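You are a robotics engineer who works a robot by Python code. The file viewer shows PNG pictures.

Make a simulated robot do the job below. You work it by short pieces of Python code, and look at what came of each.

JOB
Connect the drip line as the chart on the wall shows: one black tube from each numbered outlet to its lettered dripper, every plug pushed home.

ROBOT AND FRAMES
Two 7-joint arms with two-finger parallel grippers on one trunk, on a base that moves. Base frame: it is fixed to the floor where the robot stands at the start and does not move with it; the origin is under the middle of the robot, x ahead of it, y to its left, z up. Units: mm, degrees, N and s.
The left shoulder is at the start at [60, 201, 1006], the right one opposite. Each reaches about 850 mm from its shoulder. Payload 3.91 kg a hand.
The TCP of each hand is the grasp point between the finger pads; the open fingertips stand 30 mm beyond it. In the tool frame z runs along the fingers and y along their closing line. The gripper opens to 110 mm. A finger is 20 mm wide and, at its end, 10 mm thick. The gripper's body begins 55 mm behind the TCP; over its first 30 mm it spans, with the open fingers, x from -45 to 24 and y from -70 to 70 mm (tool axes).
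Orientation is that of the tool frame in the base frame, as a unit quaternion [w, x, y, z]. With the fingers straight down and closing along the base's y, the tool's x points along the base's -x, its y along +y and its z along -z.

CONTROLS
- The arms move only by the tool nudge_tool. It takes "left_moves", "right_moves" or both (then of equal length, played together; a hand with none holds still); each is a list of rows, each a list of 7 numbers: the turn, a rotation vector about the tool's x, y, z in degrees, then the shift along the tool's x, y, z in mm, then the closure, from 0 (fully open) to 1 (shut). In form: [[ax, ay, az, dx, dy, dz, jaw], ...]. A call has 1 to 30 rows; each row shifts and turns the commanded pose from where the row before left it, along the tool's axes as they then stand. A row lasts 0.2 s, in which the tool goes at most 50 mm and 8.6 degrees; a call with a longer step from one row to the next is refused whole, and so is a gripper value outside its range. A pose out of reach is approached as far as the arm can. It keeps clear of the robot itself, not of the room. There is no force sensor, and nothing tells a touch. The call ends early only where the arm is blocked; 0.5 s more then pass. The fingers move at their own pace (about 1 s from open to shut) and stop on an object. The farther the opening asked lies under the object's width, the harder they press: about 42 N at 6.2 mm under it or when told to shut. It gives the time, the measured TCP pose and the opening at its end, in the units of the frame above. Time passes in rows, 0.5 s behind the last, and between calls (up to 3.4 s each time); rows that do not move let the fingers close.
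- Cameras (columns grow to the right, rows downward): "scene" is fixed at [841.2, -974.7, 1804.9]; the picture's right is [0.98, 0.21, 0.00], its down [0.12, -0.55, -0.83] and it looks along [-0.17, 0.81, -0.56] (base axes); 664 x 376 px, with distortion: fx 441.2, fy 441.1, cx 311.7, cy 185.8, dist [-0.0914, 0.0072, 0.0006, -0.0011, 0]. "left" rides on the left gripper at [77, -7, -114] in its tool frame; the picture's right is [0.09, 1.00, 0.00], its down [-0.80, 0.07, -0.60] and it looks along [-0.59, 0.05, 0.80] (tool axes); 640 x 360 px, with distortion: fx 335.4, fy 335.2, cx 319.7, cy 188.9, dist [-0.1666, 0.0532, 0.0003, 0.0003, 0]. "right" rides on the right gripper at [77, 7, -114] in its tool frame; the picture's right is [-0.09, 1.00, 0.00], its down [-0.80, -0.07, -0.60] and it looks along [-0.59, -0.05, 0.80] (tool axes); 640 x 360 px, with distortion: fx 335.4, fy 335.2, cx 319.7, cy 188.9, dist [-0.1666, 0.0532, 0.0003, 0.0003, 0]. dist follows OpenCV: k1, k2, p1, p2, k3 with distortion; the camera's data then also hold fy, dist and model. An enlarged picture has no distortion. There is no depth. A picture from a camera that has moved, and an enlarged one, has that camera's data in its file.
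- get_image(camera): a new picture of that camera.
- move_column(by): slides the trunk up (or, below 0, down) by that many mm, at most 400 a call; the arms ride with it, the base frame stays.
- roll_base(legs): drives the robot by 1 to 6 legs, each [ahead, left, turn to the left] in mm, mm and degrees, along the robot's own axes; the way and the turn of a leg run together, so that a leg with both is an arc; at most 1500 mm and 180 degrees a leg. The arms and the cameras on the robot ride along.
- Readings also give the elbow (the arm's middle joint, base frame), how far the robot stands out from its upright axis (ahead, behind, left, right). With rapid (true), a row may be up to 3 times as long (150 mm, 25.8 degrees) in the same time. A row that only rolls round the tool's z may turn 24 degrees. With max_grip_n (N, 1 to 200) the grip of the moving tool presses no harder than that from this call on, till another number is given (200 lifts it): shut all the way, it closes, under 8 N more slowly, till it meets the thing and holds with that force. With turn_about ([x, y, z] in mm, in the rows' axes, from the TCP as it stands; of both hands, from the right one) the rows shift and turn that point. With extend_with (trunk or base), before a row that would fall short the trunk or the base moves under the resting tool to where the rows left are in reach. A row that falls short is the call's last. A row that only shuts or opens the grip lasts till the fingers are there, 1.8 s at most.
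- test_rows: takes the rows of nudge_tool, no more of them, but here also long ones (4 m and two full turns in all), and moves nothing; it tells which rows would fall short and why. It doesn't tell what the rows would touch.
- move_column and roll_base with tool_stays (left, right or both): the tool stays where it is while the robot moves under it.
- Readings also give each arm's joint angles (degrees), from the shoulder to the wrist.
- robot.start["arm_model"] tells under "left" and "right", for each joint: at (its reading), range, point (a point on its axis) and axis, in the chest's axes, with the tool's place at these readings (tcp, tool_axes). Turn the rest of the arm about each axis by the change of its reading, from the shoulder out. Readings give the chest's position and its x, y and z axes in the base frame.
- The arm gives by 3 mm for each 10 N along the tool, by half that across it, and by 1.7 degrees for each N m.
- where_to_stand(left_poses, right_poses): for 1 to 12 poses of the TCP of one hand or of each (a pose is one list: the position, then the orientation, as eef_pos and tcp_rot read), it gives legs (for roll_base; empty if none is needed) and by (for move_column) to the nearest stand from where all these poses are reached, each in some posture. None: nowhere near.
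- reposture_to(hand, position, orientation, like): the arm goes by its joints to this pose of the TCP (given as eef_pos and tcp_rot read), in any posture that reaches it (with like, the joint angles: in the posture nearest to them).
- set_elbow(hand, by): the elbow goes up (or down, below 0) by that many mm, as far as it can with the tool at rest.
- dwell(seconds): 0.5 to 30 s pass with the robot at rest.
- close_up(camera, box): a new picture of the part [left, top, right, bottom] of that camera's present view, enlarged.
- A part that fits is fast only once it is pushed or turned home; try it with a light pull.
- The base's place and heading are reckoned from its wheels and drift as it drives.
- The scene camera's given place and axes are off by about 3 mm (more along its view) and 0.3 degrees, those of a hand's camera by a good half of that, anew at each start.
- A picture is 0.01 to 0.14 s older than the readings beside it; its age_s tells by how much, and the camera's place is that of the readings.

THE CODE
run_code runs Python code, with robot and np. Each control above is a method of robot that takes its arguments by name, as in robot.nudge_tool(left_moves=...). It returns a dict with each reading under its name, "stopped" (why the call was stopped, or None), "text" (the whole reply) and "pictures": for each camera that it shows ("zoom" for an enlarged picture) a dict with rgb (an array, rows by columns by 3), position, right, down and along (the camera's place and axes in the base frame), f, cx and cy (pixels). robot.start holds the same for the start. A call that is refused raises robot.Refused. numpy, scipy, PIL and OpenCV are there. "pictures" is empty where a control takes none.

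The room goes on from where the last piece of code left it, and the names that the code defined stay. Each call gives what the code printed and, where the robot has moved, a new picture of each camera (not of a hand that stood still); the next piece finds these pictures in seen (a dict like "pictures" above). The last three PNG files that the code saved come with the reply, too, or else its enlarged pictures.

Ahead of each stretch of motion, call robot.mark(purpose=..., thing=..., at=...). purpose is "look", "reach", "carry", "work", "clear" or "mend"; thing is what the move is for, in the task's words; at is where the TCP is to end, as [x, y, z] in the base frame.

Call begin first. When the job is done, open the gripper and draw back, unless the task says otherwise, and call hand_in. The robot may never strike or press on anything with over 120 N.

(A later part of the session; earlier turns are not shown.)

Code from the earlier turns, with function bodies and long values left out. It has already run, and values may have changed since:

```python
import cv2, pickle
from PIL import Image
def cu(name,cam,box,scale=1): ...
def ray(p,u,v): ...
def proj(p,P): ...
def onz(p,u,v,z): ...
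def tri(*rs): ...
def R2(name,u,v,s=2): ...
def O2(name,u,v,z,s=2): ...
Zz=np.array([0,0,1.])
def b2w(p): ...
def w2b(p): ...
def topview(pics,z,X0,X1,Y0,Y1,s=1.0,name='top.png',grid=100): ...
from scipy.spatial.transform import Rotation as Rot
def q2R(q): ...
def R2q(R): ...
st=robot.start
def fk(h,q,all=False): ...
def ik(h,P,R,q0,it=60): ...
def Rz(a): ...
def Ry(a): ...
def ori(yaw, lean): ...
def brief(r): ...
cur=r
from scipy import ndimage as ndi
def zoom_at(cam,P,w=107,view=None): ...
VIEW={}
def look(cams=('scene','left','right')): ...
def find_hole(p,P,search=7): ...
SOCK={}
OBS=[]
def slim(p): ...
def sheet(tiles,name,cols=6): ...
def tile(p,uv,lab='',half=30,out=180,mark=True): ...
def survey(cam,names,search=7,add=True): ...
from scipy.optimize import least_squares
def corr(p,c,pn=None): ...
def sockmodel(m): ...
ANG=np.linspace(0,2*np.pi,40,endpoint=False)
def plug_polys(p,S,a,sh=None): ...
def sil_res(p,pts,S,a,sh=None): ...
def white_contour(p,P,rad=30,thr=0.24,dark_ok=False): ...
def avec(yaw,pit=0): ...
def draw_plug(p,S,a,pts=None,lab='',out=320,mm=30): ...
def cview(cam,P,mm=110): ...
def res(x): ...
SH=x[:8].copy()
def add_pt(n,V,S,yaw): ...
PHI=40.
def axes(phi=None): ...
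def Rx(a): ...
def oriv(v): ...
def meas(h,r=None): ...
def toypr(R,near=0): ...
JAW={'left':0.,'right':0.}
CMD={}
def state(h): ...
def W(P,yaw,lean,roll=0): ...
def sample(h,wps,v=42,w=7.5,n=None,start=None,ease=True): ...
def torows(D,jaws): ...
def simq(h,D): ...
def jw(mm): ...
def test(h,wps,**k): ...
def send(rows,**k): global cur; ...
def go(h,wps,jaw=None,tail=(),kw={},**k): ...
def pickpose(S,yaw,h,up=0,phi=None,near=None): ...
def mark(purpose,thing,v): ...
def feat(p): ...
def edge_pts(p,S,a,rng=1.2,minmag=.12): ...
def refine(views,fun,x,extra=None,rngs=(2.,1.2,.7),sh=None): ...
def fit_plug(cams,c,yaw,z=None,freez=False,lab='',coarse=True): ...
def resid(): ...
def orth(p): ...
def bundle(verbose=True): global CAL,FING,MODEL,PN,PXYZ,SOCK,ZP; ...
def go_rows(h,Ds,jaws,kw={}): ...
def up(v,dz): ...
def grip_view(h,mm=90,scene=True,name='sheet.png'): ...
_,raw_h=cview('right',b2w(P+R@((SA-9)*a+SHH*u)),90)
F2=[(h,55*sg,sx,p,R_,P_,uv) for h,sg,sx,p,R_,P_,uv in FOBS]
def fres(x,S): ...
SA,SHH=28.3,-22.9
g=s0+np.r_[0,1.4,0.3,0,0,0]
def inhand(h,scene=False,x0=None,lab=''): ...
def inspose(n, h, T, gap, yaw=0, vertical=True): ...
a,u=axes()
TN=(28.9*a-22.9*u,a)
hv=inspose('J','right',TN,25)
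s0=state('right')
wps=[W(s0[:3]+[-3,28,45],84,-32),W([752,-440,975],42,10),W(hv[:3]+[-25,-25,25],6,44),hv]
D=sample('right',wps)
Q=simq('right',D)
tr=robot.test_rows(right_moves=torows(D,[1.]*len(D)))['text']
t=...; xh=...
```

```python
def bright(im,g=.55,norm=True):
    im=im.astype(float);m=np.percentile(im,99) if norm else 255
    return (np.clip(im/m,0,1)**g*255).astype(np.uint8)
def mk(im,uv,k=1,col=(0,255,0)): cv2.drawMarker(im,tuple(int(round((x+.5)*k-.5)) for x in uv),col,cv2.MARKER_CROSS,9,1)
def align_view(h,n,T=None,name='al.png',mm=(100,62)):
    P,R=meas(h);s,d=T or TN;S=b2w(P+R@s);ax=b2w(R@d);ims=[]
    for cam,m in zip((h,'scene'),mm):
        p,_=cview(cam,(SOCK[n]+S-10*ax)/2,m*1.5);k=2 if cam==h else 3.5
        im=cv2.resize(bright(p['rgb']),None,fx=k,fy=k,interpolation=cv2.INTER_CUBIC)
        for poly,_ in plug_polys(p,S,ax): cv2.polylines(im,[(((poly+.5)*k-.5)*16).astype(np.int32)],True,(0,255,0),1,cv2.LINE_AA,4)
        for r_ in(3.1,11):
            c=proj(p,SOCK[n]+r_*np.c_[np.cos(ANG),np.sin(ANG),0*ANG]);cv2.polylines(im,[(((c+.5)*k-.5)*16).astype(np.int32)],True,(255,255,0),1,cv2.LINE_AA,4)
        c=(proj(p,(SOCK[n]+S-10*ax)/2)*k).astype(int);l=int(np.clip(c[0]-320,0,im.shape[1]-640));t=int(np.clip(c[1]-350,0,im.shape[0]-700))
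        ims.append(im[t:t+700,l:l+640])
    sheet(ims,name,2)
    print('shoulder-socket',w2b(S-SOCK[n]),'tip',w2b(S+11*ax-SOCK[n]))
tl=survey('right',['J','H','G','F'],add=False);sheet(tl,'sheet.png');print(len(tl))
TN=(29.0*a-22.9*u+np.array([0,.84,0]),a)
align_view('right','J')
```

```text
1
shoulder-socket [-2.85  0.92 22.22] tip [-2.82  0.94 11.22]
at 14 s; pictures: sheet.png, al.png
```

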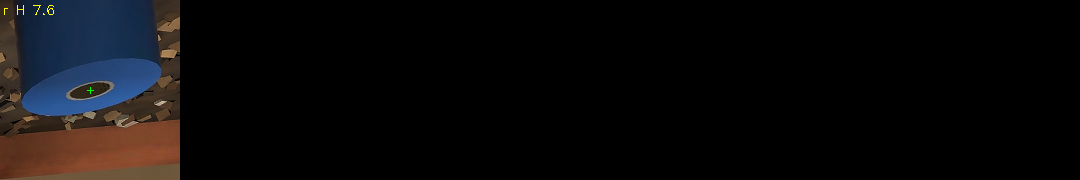

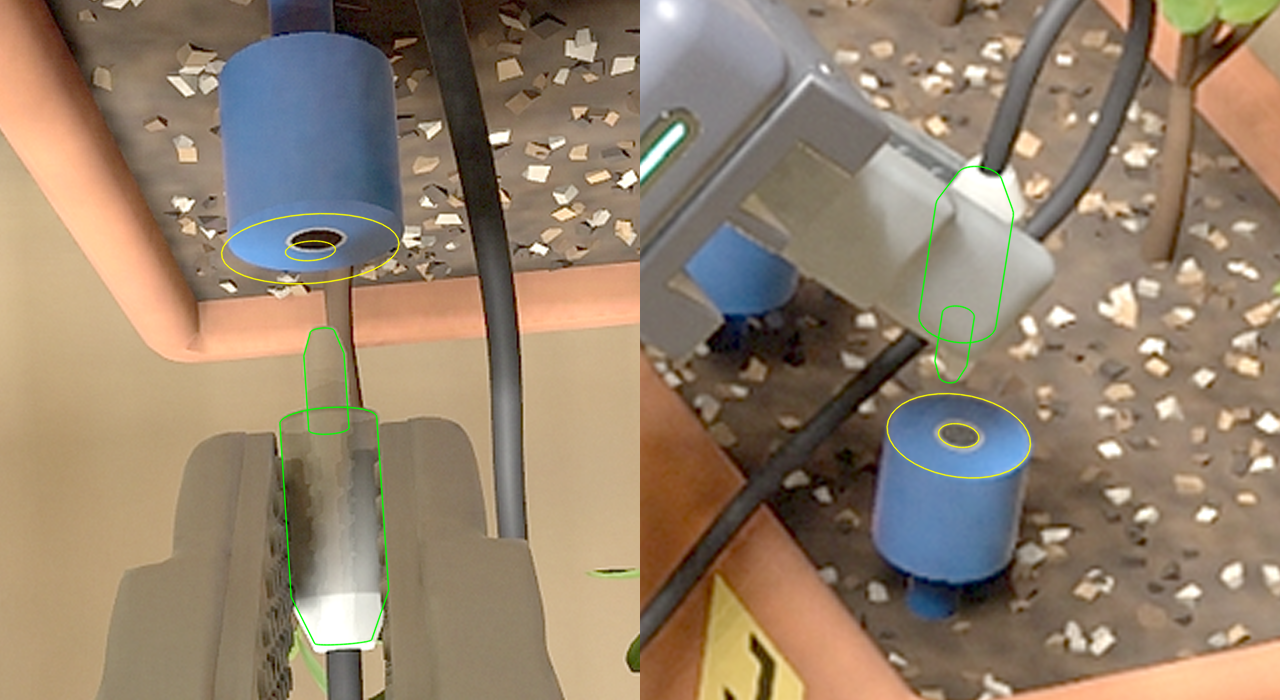

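```python
def find_hole(p,P,search=4):
    s=p['f']/np.linalg.norm(P-p['position']);L=cv2.GaussianBlur(p['rgb'].astype(np.float32),(0,0),.6).sum(2);L=np.log(L+25)
    c=proj(p,P);an=ANG[::2];circ=lambda r:proj(p,P+r*np.c_[np.cos(an),np.sin(an),0*an])-c
    inn=np.r_[circ(2.5),circ(1.4)];rg=circ(3.6)
    def score(G):
        f=lambda o:ndi.map_coordinates(L,[G[:,None,1]+o[None,:,1],G[:,None,0]+o[None,:,0]],order=1,mode='nearest')
        I,O=f(inn),f(rg);return O.mean(1)-I.mean(1)-.7*I.std(1)-.3*O.std(1)
    best=c
    for rng,n in((search*s,41),(.3*s,13)):
        g=np.linspace(-rng,rng,n);G=best+np.array(np.meshgrid(g,g)).reshape(2,-1).T;sc=score(G);best=G[sc.argmax()]
    if sc.max()<.25: return None
    # edge refinement, radial
    for it in range(2):
        E=[]
        for an_ in ANG:
            rr=np.linspace(2.3,3.7,29);pts=proj(p,P+rr[:,None]*np.array([np.cos(an_),np.sin(an_),0]))-c+best
            v=np.exp(ndi.map_coordinates(L,[pts[:,1],pts[:,0]],order=1,mode='nearest'));k=np.argmax(v>(v[:5].mean()+v.max())/2)
            E.append(pts[k])
        E=np.array(E);best=(E.mean(0)-circ(3.1).mean(0))
    return best[0],best[1],sc.max()
def survey(cam,names,search=4,add=True):
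    tiles=[]
    for n in names:
        P=SOCK[n];v=VIEW[cam];uv=proj(v,P);H,W_=v['rgb'].shape[:2]
        if (P-v['position'])@v['along']<30 or not(8<uv[0]<W_-8 and 8<uv[1]<H-8):continue
        if cam!='scene' and uv[1]>235: continue
        p,raw=cview(cam,P,70);d=np.linalg.norm(P-v['position'])
        f=find_hole(p,P,search)
        if f is None: continue
        if add: OBS.append((cam,n,slim(raw),np.array(f[:2]),cur['clock']))
        print(cam,n,'off mm',(np.array(f[:2])-proj(p,P))*d/p['f'],round(f[2],2))
        q=dict(p);q['rgb']=bright(p['rgb']);tiles.append(tile(q,f[:2],f'{cam[0]} {n}',half=14*p['f']/d))
    return tiles
tl=survey('right',['J','H','G','F']);sheet(tl,'sheet.png');bundle();print(PN)
# plug shape from the close picture at the pick
p=corr(raw_h,CAL['right'],PN[('right',7.7)]);S=w2b(PXYZ['T9R']);x=np.r_[SH,S[:2],-89.6]
for rng in(1.2,.6):
    SH=x[:8];E=edge_pts(p,b2w([x[8],x[9],S[2]]),avec(x[10]),rng)
    x=least_squares(lambda x:sil_res(p,E,b2w([x[8],x[9],S[2]]),avec(x[10]),x[:8]),x,loss='cauchy',f_scale=.15).x
SH=x[:8];print(x)
align_view('right','J')
```

```text
right J off mm [ 0.88 -1.4 ] 1.6
right H off mm [ 1.09 -1.53] 0.99
right G off mm [ 1.25 -1.93] 1.07
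rms 0.65 model [815.1   37.33 884.89   0.02  -0.01   0.68  74.02  95.52   0.81  63.29] sd [0.63 0.54 0.71 0.05 0.09 0.06 0.08 0.25 0.44 0.33]
{'scene': array([ 6.4 , -0.59,  1.08, -0.09, -0.5 ,  0.05]), 'left': array([ 0.04, -0.48, -2.61,  0.12,  0.17, -0.15]), 'right': array([ 0.68, -1.63,  1.91, -0.04, -0.03,  0.03])}
sd [0.4  0.57 0.59 0.15 0.12 0.09 0.29 0.49 0.5  0.11 0.09 0.07]
finger,ZP [  9.77  29.57 847.51] [0.09 0.6  0.75]
{('left', 2.2): array([-0.04,  0.02, -0.06,  0.01,  0.03,  0.  ]), ('right', 2.2): array([-0.  , -0.01, -0.04, -0.02, -0.01,  0.03]), ('right', 6.4): array([-0.57,  0.19, -0.12,  0.04,  0.07, -0.06]), ('right', 7.7): array([-0.53,  0.08,  0.13, -0.01,  0.06, -0.01]), ('right', 12.9): array([ 0.1 , -0.09,  0.16,  0.01, -0.02, -0.01])}
[  10.98    7.81    1.49    2.58    6.17   21.88   27.35    3.71  753.92
 -631.19  -89.64]
shoulder-socket [-3.19  0.19 23.28] tip [-3.15  0.2  12.28]
at 14 s; pictures: sheet.png, al.png
```

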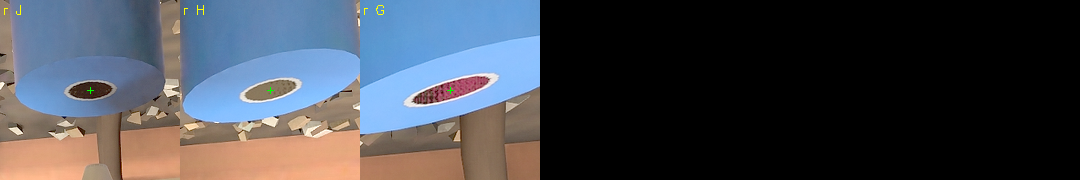

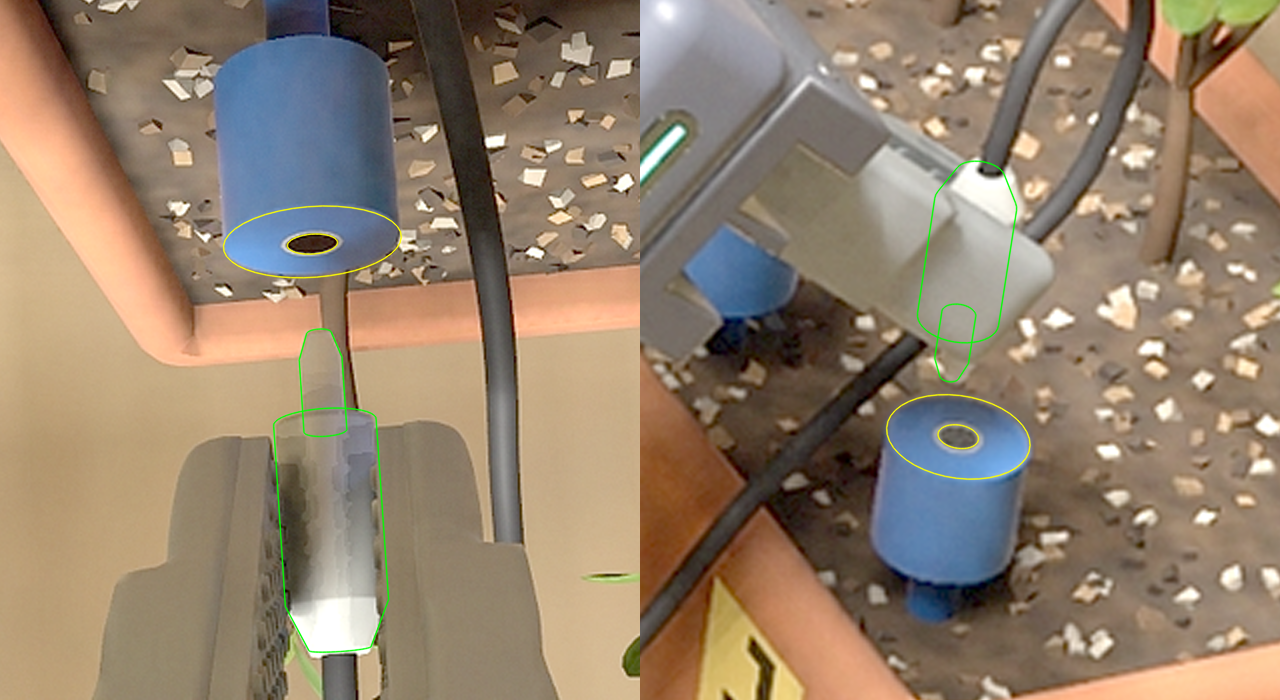

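```python
def scene_pin(h,n,T=None,name='z.png',k=7,N=3):
    P,R=meas(h);s,d=T or TN;S=b2w(P+R@s);ax=b2w(R@d);C=S-4*ax
    ps=[cview('scene',C,60)[0] for _ in range(N)];p=ps[0];im0=np.mean([q['rgb'] for q in ps],0)
    c=proj(p,C);sc=p['f']/np.linalg.norm(C-p['position']);k=700/(62*sc)
    M=np.array([[k,0,300-k*c[0]],[0,k,350-k*c[1]]]);im=bright(cv2.warpAffine(im0.astype(np.float32),M,(600,700),flags=cv2.INTER_CUBIC).clip(0,255),.5);im2=im.copy()
    tr=lambda q:((q*k+M[:,2])*16).astype(np.int32)
    for poly,_ in plug_polys(p,S,ax): cv2.polylines(im2,[tr(poly)],True,(0,255,0),1,cv2.LINE_AA,4)
    for r_ in(3.1,11): cv2.polylines(im2,[tr(proj(p,SOCK[n]+r_*np.c_[np.cos(ANG),np.sin(ANG),0*ANG]))],True,(255,255,0),1,cv2.LINE_AA,4)
    for y in (-7,7): cv2.polylines(im2,[tr(proj(p,b2w(P+np.array([[9.8,y,10],[9.8,y,29.6],[-9.8,y,29.6],[-9.8,y,10]])@R.T)))],False,(255,0,255),1,cv2.LINE_AA,4)
    sheet([im,im2],name,2);print('px per mm',k*sc)
scene_pin('right','J')
```

```text
px per mm 11.290322580645162
at 14 s; pictures: z.png
```

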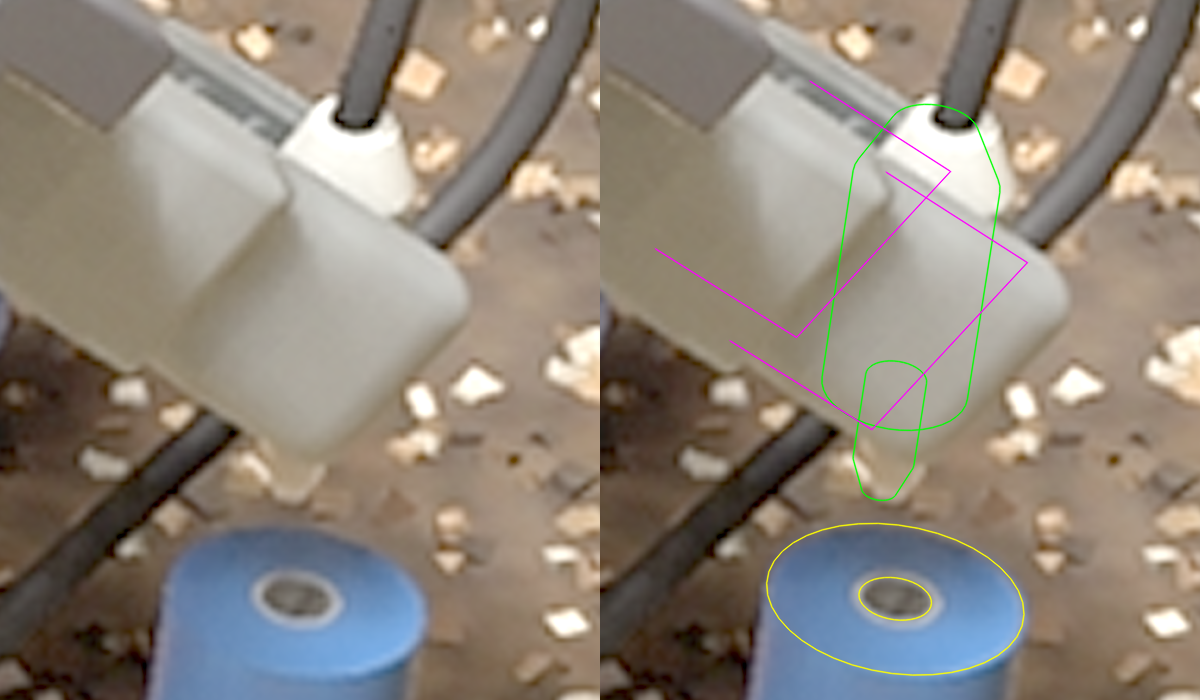

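```python
TN=(29.0*a-24.0*u+np.array([0,.84,0]),a)
g=inspose('J','right',TN,13)
mark('work','plug into dripper J',up(g,-13))
go_rows('right',[up(g,4),g],[1,1])
align_view('right','J');scene_pin('right','J')
```

```text
right 2 rows 2.2s at [ 891.76 -256.95  991.2     0.03   50.19    0.06] err [1.64 0.69 1.1  0.03 0.19 0.06] open 10.4 q [-2.6, 40.5, -6.5, 74.0, -31.4, 16.2, 16.7] chest z 1006.0
shoulder-socket [ 1.73  0.73 14.18] tip [1.77 0.74 3.18]
px per mm 11.290322580645162
at 15 s; pictures: scene, right, al.png, z.png
```

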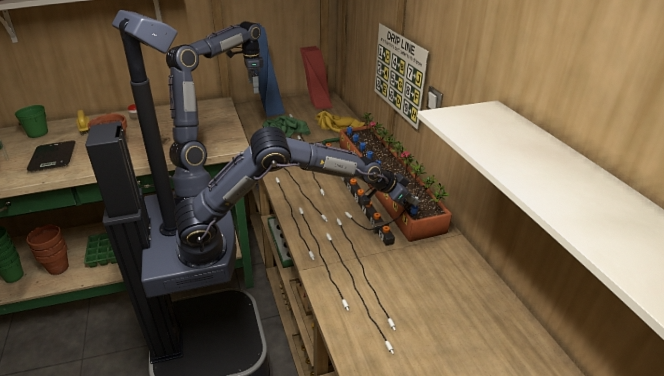

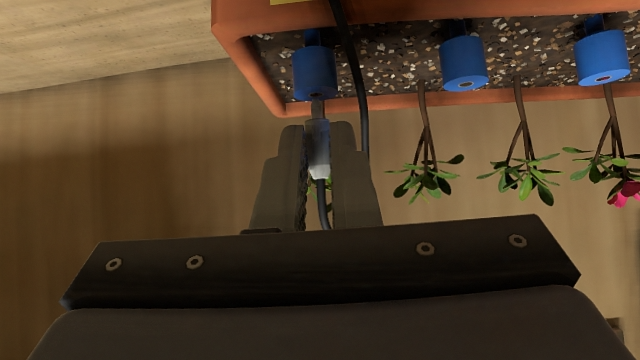

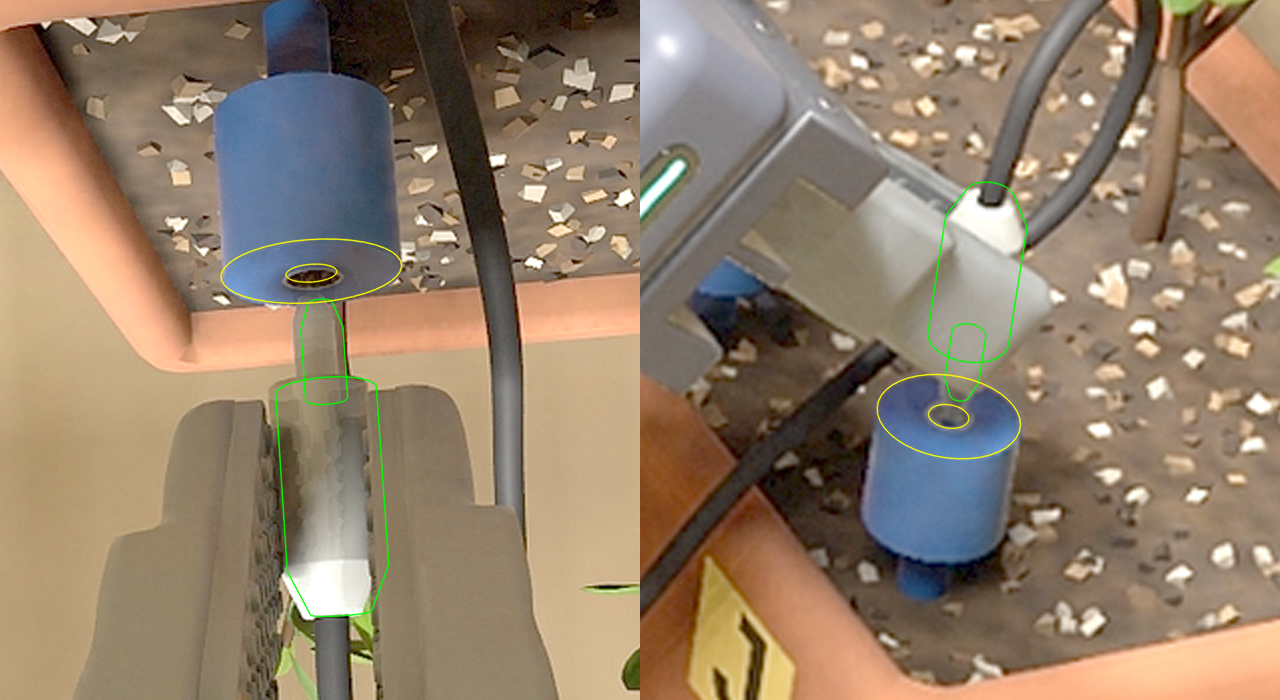

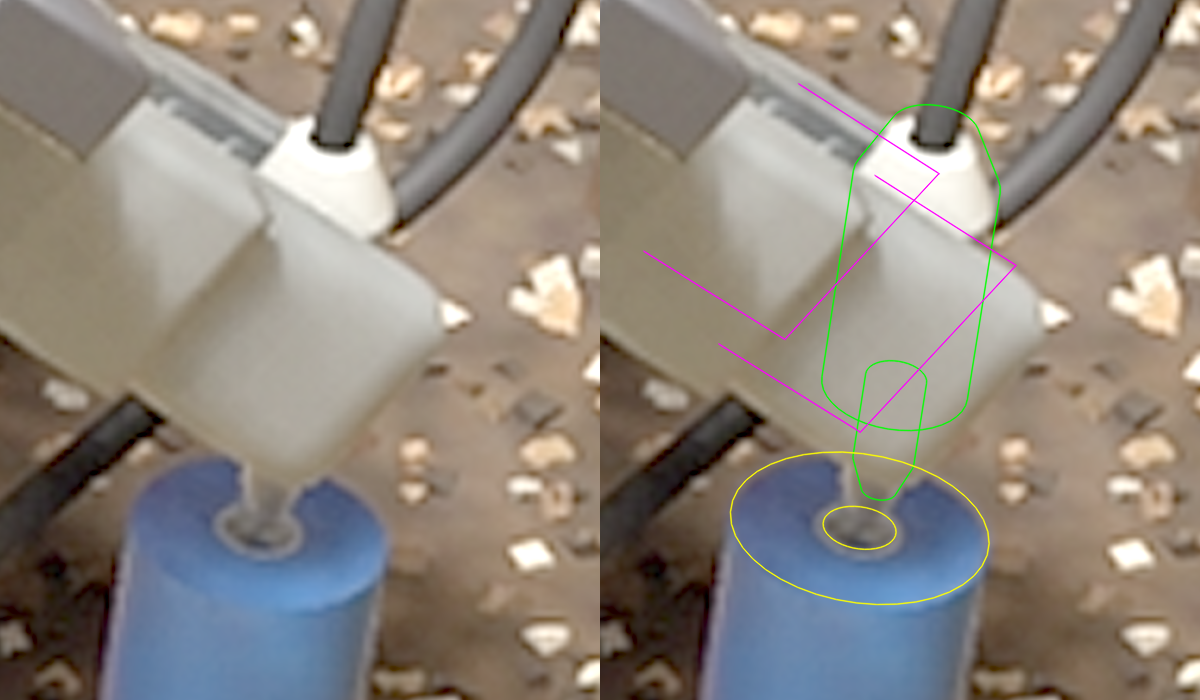

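```python
np.set_printoptions(precision=3,suppress=True)
def rel(p,P,R): return R.T@(p['position']-P),np.degrees(Rot.from_matrix(R.T@orth(p)).as_rotvec())
print(rel(robot.start['pictures']['right'],np.array(st['right_eef_pos']),q2R(st['right_tcp_rot'])))
for f in F2:
    if f[0]=='right':print(rel(f[3],f[5],f[4]))
print(rel(VIEW['right'],np.array(cur['right_eef_pos']),q2R(cur['right_tcp_rot'])))
for i in range(2):
    r=robot.get_image(camera='right');print(r['pictures']['right']['position'],r['pictures']['right']['along'],[ (k,v) for k,v in r.items() if k not in('pictures',)])
print(cur['text'])
np.set_printoptions(precision=2,suppress=True)
tl=survey('right',['J','H','G'],add=False)
```

```text
(array([  77.687,    6.755, -116.1  ]), array([-27.432, -30.148,  91.677]))
(array([  77.118,    7.143, -116.323]), array([-27.654, -30.205,  91.548]))
(array([  77.118,    7.143, -116.323]), array([-27.654, -30.205,  91.548]))
(array([  77.118,    7.143, -116.323]), array([-27.654, -30.205,  91.548]))
(array([  77.118,    7.143, -116.323]), array([-27.654, -30.205,  91.548]))
(array([  77.174,    5.663, -115.368]), array([-27.655, -30.013,  91.349]))
(array([  77.174,    5.663, -115.368]), array([-27.655, -30.013,  91.349]))
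(array([  76.718,    6.8  , -115.29 ]), array([-27.57 , -30.174,  91.423]))
[ 782.1  139.9 1006.1] [ 0.901  0.43  -0.06 ] [('stopped', None), ('text', 'taken'), ('taken', '')]
[ 782.1  139.9 1006.1] [ 0.901  0.43  -0.06 ] [('stopped', None), ('text', 'taken'), ('taken', '')]
clock: 15.1
left_eef_pos: [233.0, 679.0, 1146.9]
left_tcp_rot: [0.0, -0.248, 0.969, -0.001]
left_opening: 110.0
left_joint angles: [24.2, 6.2, -2.6, 67.4, -17.6, 96.7, -30.3]
left_elbow: [71.6, 409.2, 1319.8]
right_eef_pos: [906.3, 199.7, 991.2]
right_tcp_rot: [0.411, -0.223, 0.878, 0.105]
right_opening: 10.4
right_joint angles: [-2.6, 40.5, -6.5, 74.0, -31.4, 16.2, 16.7]
right_elbow: [527.6, -38.0, 1250.3]
right joints allow a turn about the tool's z of: [220.0, -210.0]
trunk travel left (down, up): [-450.0, 140.0]
robot x, y, heading: [147.0, 80.1, 28.7]
stands out: [752.0, 287.0, 558.0, 340.0]
chest position: [149.7, 78.5, 1006.0]
chest axes: [[0.8775, 0.4796, -0.0019], [-0.4796, 0.8775, -0.0005], [0.0014, 0.0014, 1.0]]
right J off mm [0.23 0.81] 0.94
right H off mm [0.05 0.9 ] 0.97
right G off mm [-0.24  1.06] 1.09
at 15 s; pictures: 153_zoom.png, 154_zoom.png, 155_zoom.png
```

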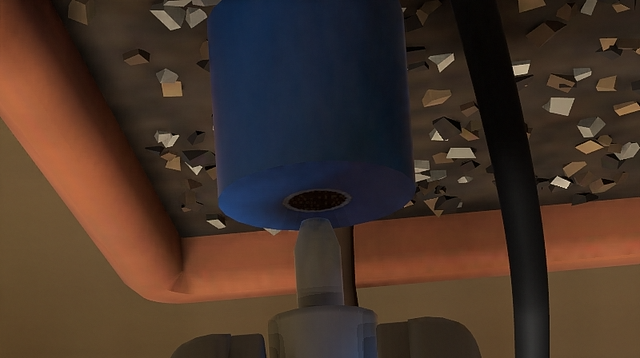

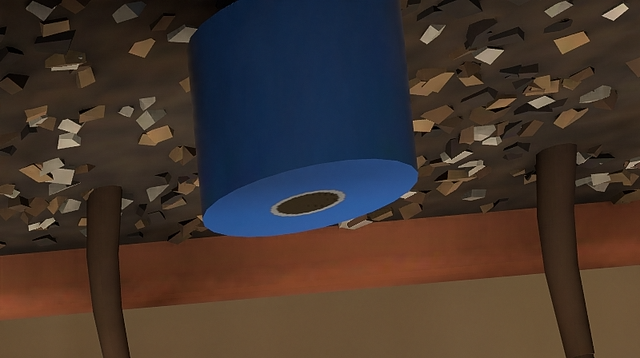

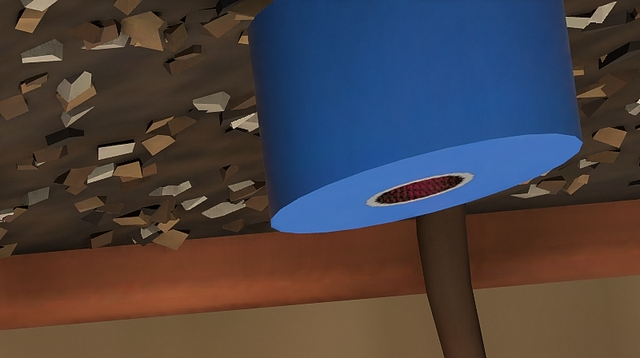

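```python
def rel_rows(h,dv,jaws=None,kw={}):
    # dv: list of shifts in bench axes; the tool keeps its orientation
    R=oriv(CMD[h][3:]);jaws=jaws or [JAW[h]]*len(dv);s0=state(h)
    rows=[[0,0,0]+[float(x) for x in R.T@np.array(d,float)]+[float(j)] for d,j in zip(dv,jaws)]
    CMD[h]=CMD[h]+np.r_[np.sum(dv,0),0,0,0];send({h:rows},**kw);s=state(h)
    print(h,'moved',s-s0,'asked',np.sum(dv,0),'now-cmd',s-CMD[h],'open',cur[h+'_opening'])
def seat_view(h,n,name='z.png',mm=75):
    p,_=cview(h,SOCK[n]+[0,0,6],mm);q,_=cview('scene',SOCK[n]+[0,0,10],60)
    c=proj(q,SOCK[n]+[0,0,10]);q['rgb']=bright(q['rgb']);sc=q['f']/np.linalg.norm(SOCK[n]-q['position'])
    im=cv2.resize(bright(p['rgb']),(1000,560),interpolation=cv2.INTER_CUBIC)[::-1,::-1][:,150:850]
    Image.fromarray(np.hstack([im,tile(q,c,'',45*sc,560,False)])).save(name)
rel_rows('right',[[0,0,-4],[0,0,-4],[0,0,-4],[0,0,-3]])
seat_view('right','J')
```

```text
right moved [ -0.04   0.14 -10.     0.02   0.64  -0.16] asked [  0   0 -15] now-cmd [ 1.6   0.82  6.1   0.05  0.83 -0.1 ] open 10.4
at 16 s; pictures: scene, right, z.png
```

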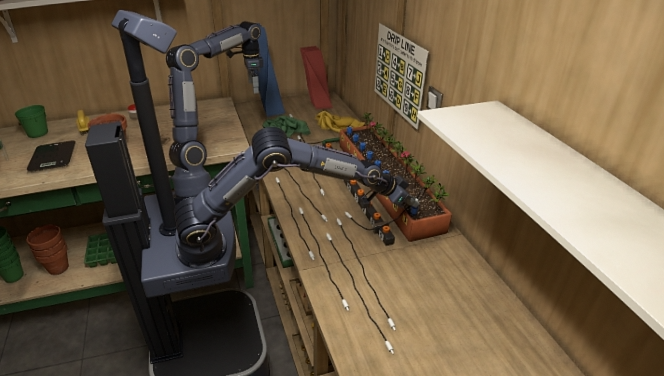

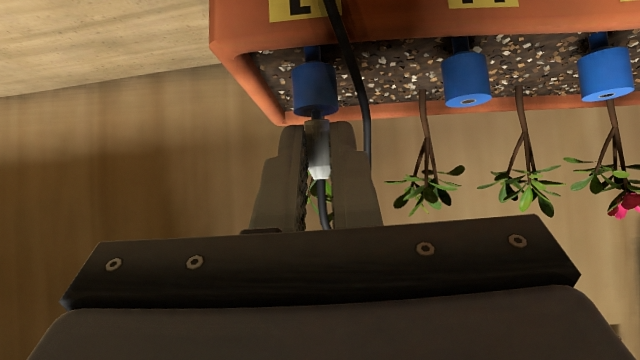

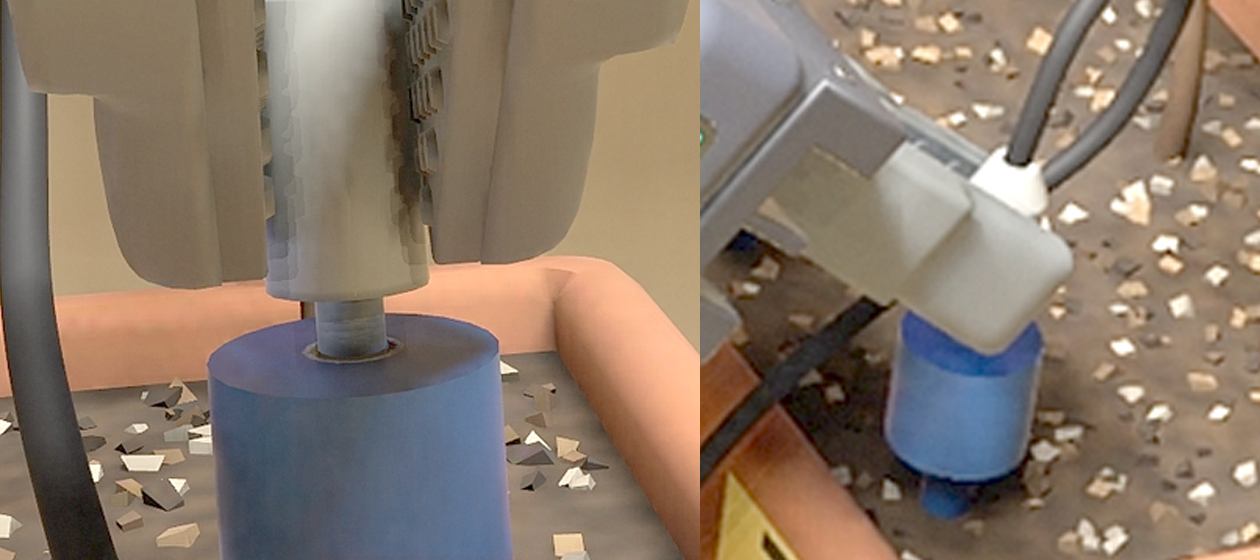

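```python
rel_rows('right',[[.3,0,-2],[.3,0,-2]])
seat_view('right','J')
```

```text
right moved [ 1.01 -0.44 -1.3   0.16  0.16  0.01] asked [ 0.6  0.  -4. ] now-cmd [ 2.02  0.38  8.8   0.21  0.99 -0.09] open 10.4
at 17 s; pictures: scene, z.png
```

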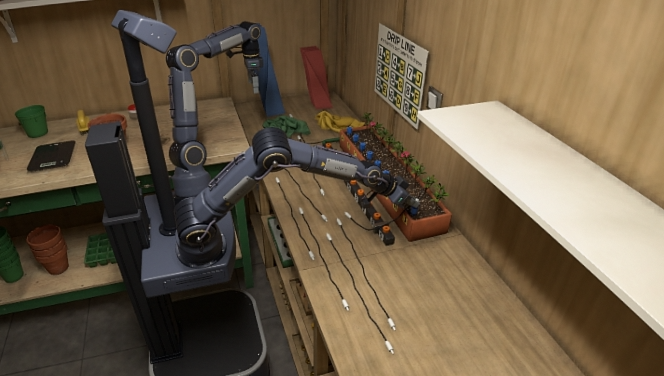

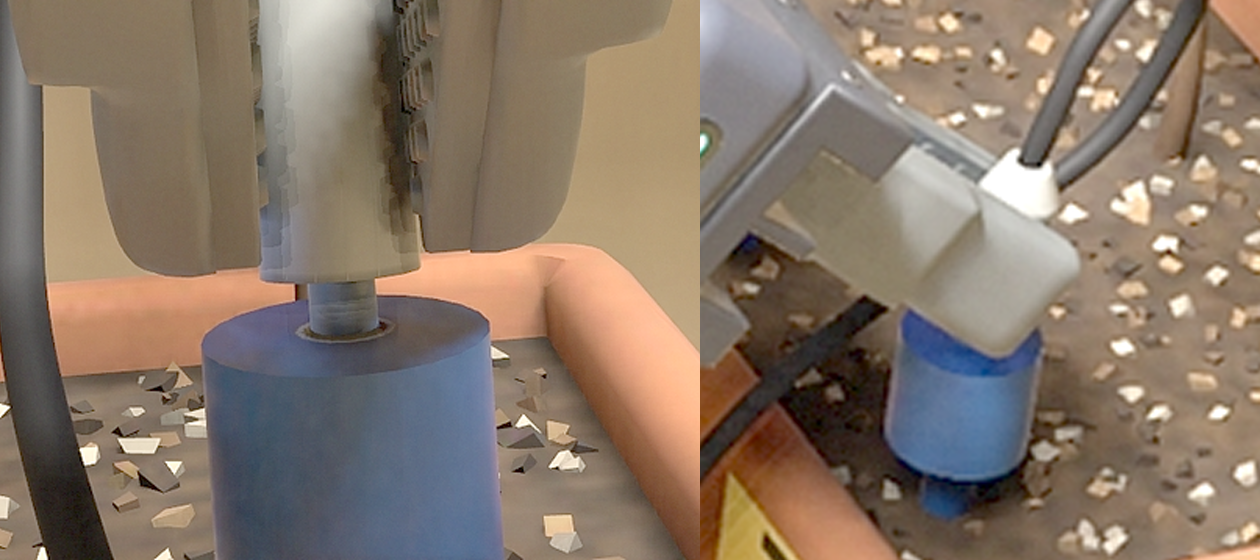

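```python
def scene_axis(n,gaps=(5,),name='z.png'):
    C=SOCK[n]+[0,0,14];p=cview('scene',C,60)[0];c=proj(p,C);sc=p['f']/np.linalg.norm(C-p['position']);k=700/(62*sc)
    M=np.array([[k,0,300-k*c[0]],[0,k,350-k*c[1]]]);im=bright(cv2.warpAffine(p['rgb'],M,(600,700),flags=cv2.INTER_CUBIC),.6);im2=im.copy()
    tr=lambda q:((q*k+M[:,2])*16).astype(np.int32)
    for g in gaps:
        for poly,_ in plug_polys(p,SOCK[n]+[0,0,g],-Zz): cv2.polylines(im2,[tr(poly)],True,(0,255,0),1,cv2.LINE_AA,4)
        cv2.polylines(im2,[tr(proj(p,SOCK[n]+[0,0,g+SH[6]]+2.3*np.c_[np.cos(ANG),np.sin(ANG),0*ANG]))],True,(255,0,0),1,cv2.LINE_AA,4)
    cv2.polylines(im2,[tr(proj(p,SOCK[n]+11*np.c_[np.cos(ANG),np.sin(ANG),0*ANG]))],True,(255,255,0),1,cv2.LINE_AA,4)
    sheet([im,im2],name,2)
scene_axis('J')
p,_=cview('right',SOCK['J']+[0,0,14],110);Image.fromarray(cv2.resize(bright(p['rgb']),None,fx=2,fy=2,interpolation=cv2.INTER_CUBIC)[::-1,::-1]).save('h.png')
print(cur['text'])
```

```text
clock: 17.0
left_eef_pos: [233.9, 679.5, 1147.4]
left_tcp_rot: [0.0, -0.248, 0.969, -0.001]
left_opening: 110.0
left_joint angles: [24.2, 6.4, -2.6, 67.3, -17.7, 96.7, -30.2]
left_elbow: [71.9, 413.6, 1317.5]
right_eef_pos: [907.3, 199.9, 979.9]
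right_tcp_rot: [0.417, -0.224, 0.874, 0.106]
right_opening: 10.4
right_joint angles: [-2.6, 41.8, -7.5, 74.3, -31.7, 13.5, 17.2]
right_elbow: [531.6, -28.8, 1244.4]
right joints allow a turn about the tool's z of: [230.0, -210.0]
trunk travel left (down, up): [-450.0, 140.0]
robot x, y, heading: [146.9, 80.1, 28.7]
stands out: [754.0, 287.0, 558.0, 337.0]
chest position: [148.8, 79.4, 1006.5]
chest axes: [[0.8775, 0.4796, -0.0006], [-0.4796, 0.8775, -0.0009], [0.0001, 0.0011, 1.0]]
at 17 s; pictures: z.png, h.png
```

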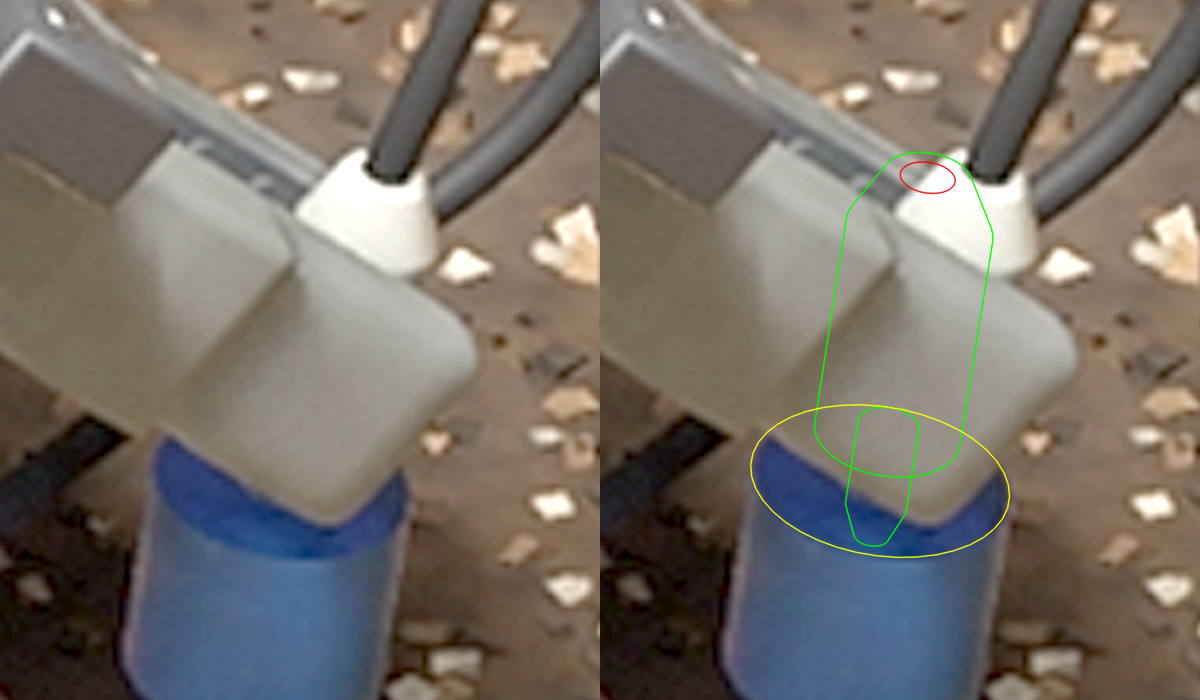

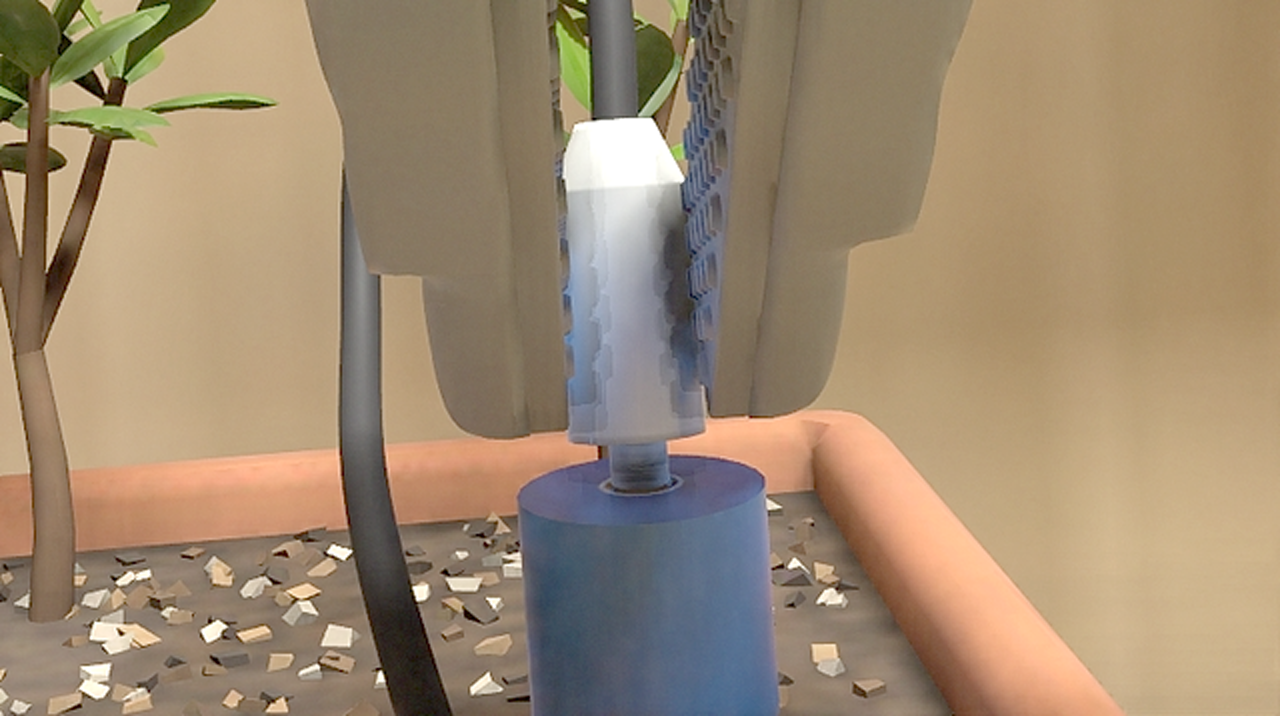

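```python
rel_rows('right',[[-1.5,0,2],[-1.7,0,1]])
scene_axis('J');seat_view('right','J','h.png')
```

```text
right moved [-1.77  0.73  0.1   0.09  0.09 -0.07] asked [-3.2  0.   3. ] now-cmd [ 3.45  1.11  5.9   0.3   1.08 -0.16] open 10.5
at 18 s; pictures: scene, z.png, h.png
```

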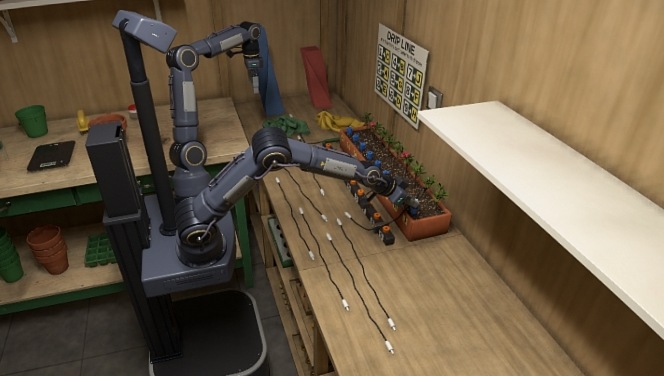

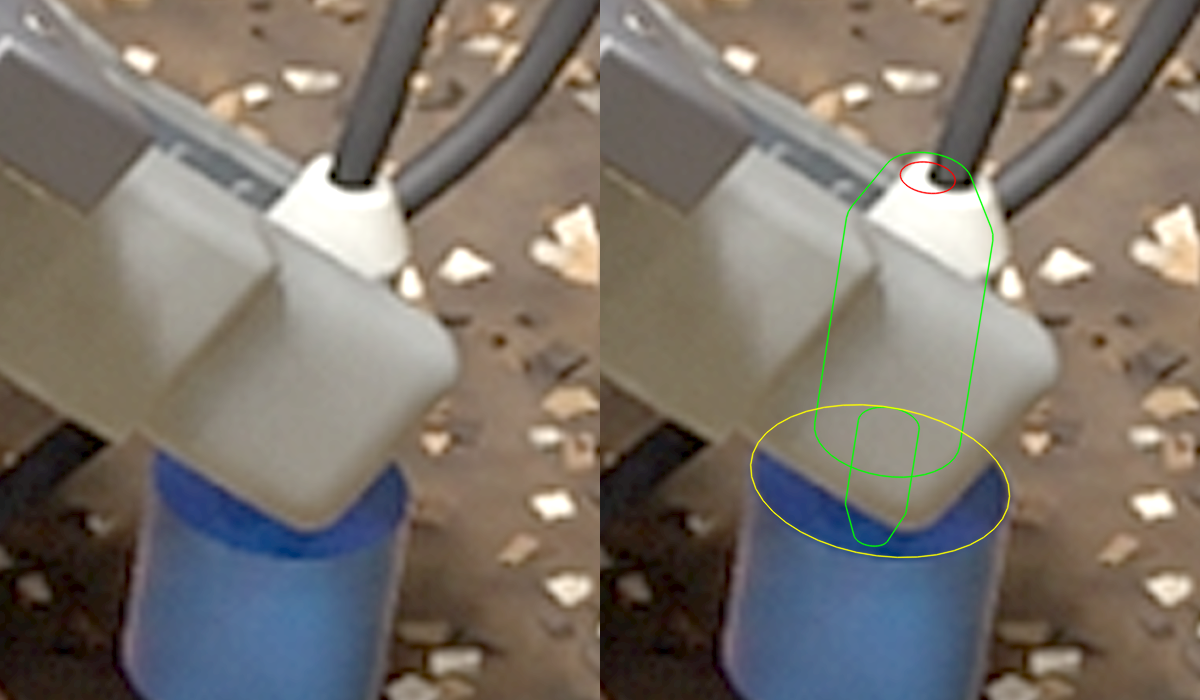

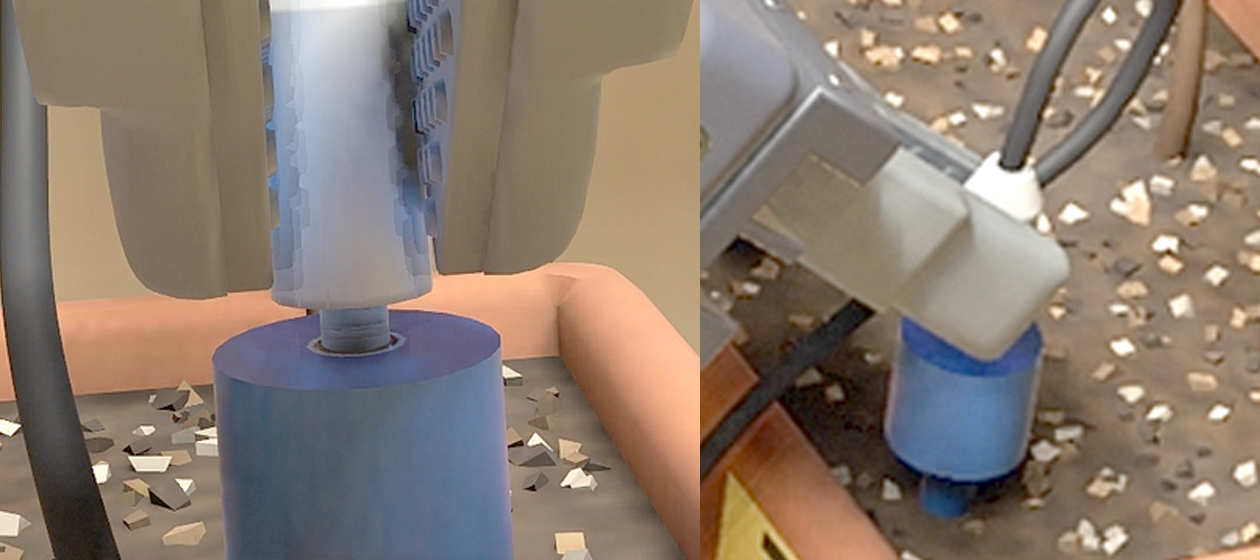

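```python
rel_rows('right',[[-1.2,0,-1],[-.8,0,-3]])
scene_axis('J',(2,));seat_view('right','J','h.png')
```

```text
right moved [-0.44 -1.24 -1.5  -0.1   0.01  0.05] asked [-2.  0. -4.] now-cmd [ 5.01 -0.12  8.4   0.2   1.09 -0.11] open 10.5
at 18 s; pictures: scene, z.png, h.png
```

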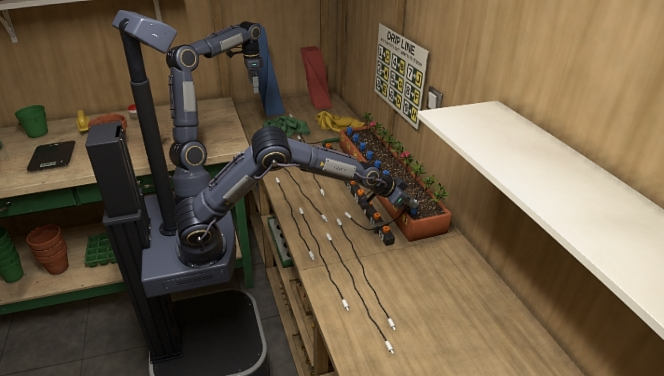

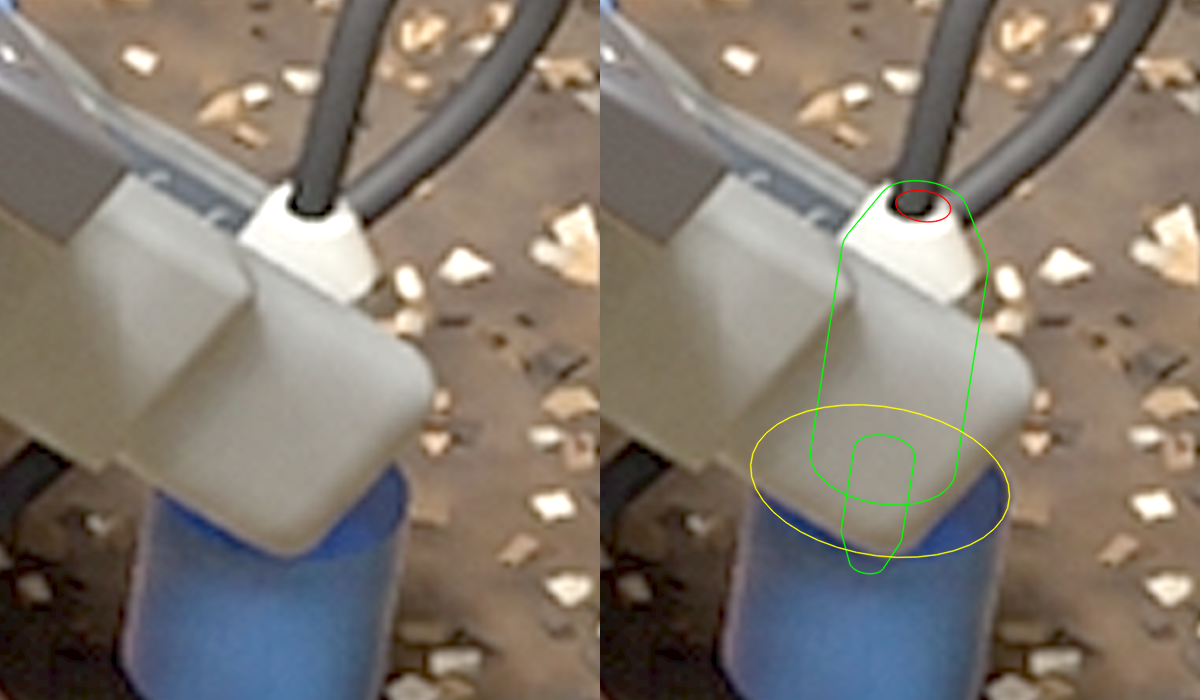

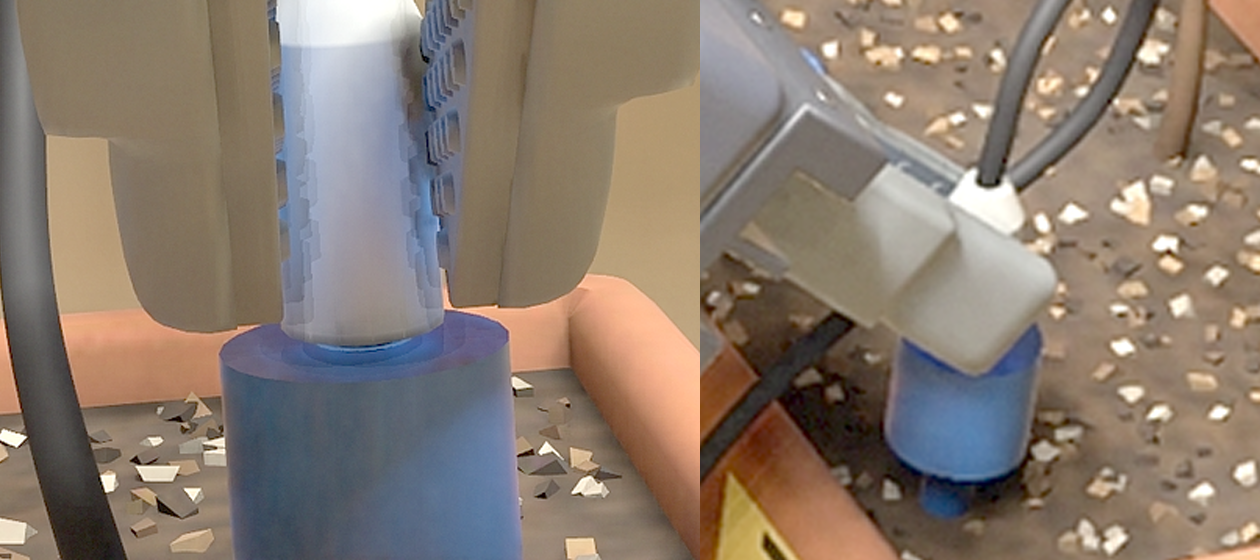

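```python
rel_rows('right',[[0,0,-1.5],[0,0,-1.5]])
scene_axis('J',(0,));seat_view('right','J','h.png')
```

```text
right moved [-1.21  0.09 -3.1   0.04  0.37  0.01] asked [ 0.  0. -3.] now-cmd [ 3.8  -0.04  8.3   0.23  1.46 -0.1 ] open 10.5
at 19 s; pictures: scene, z.png, h.png
```

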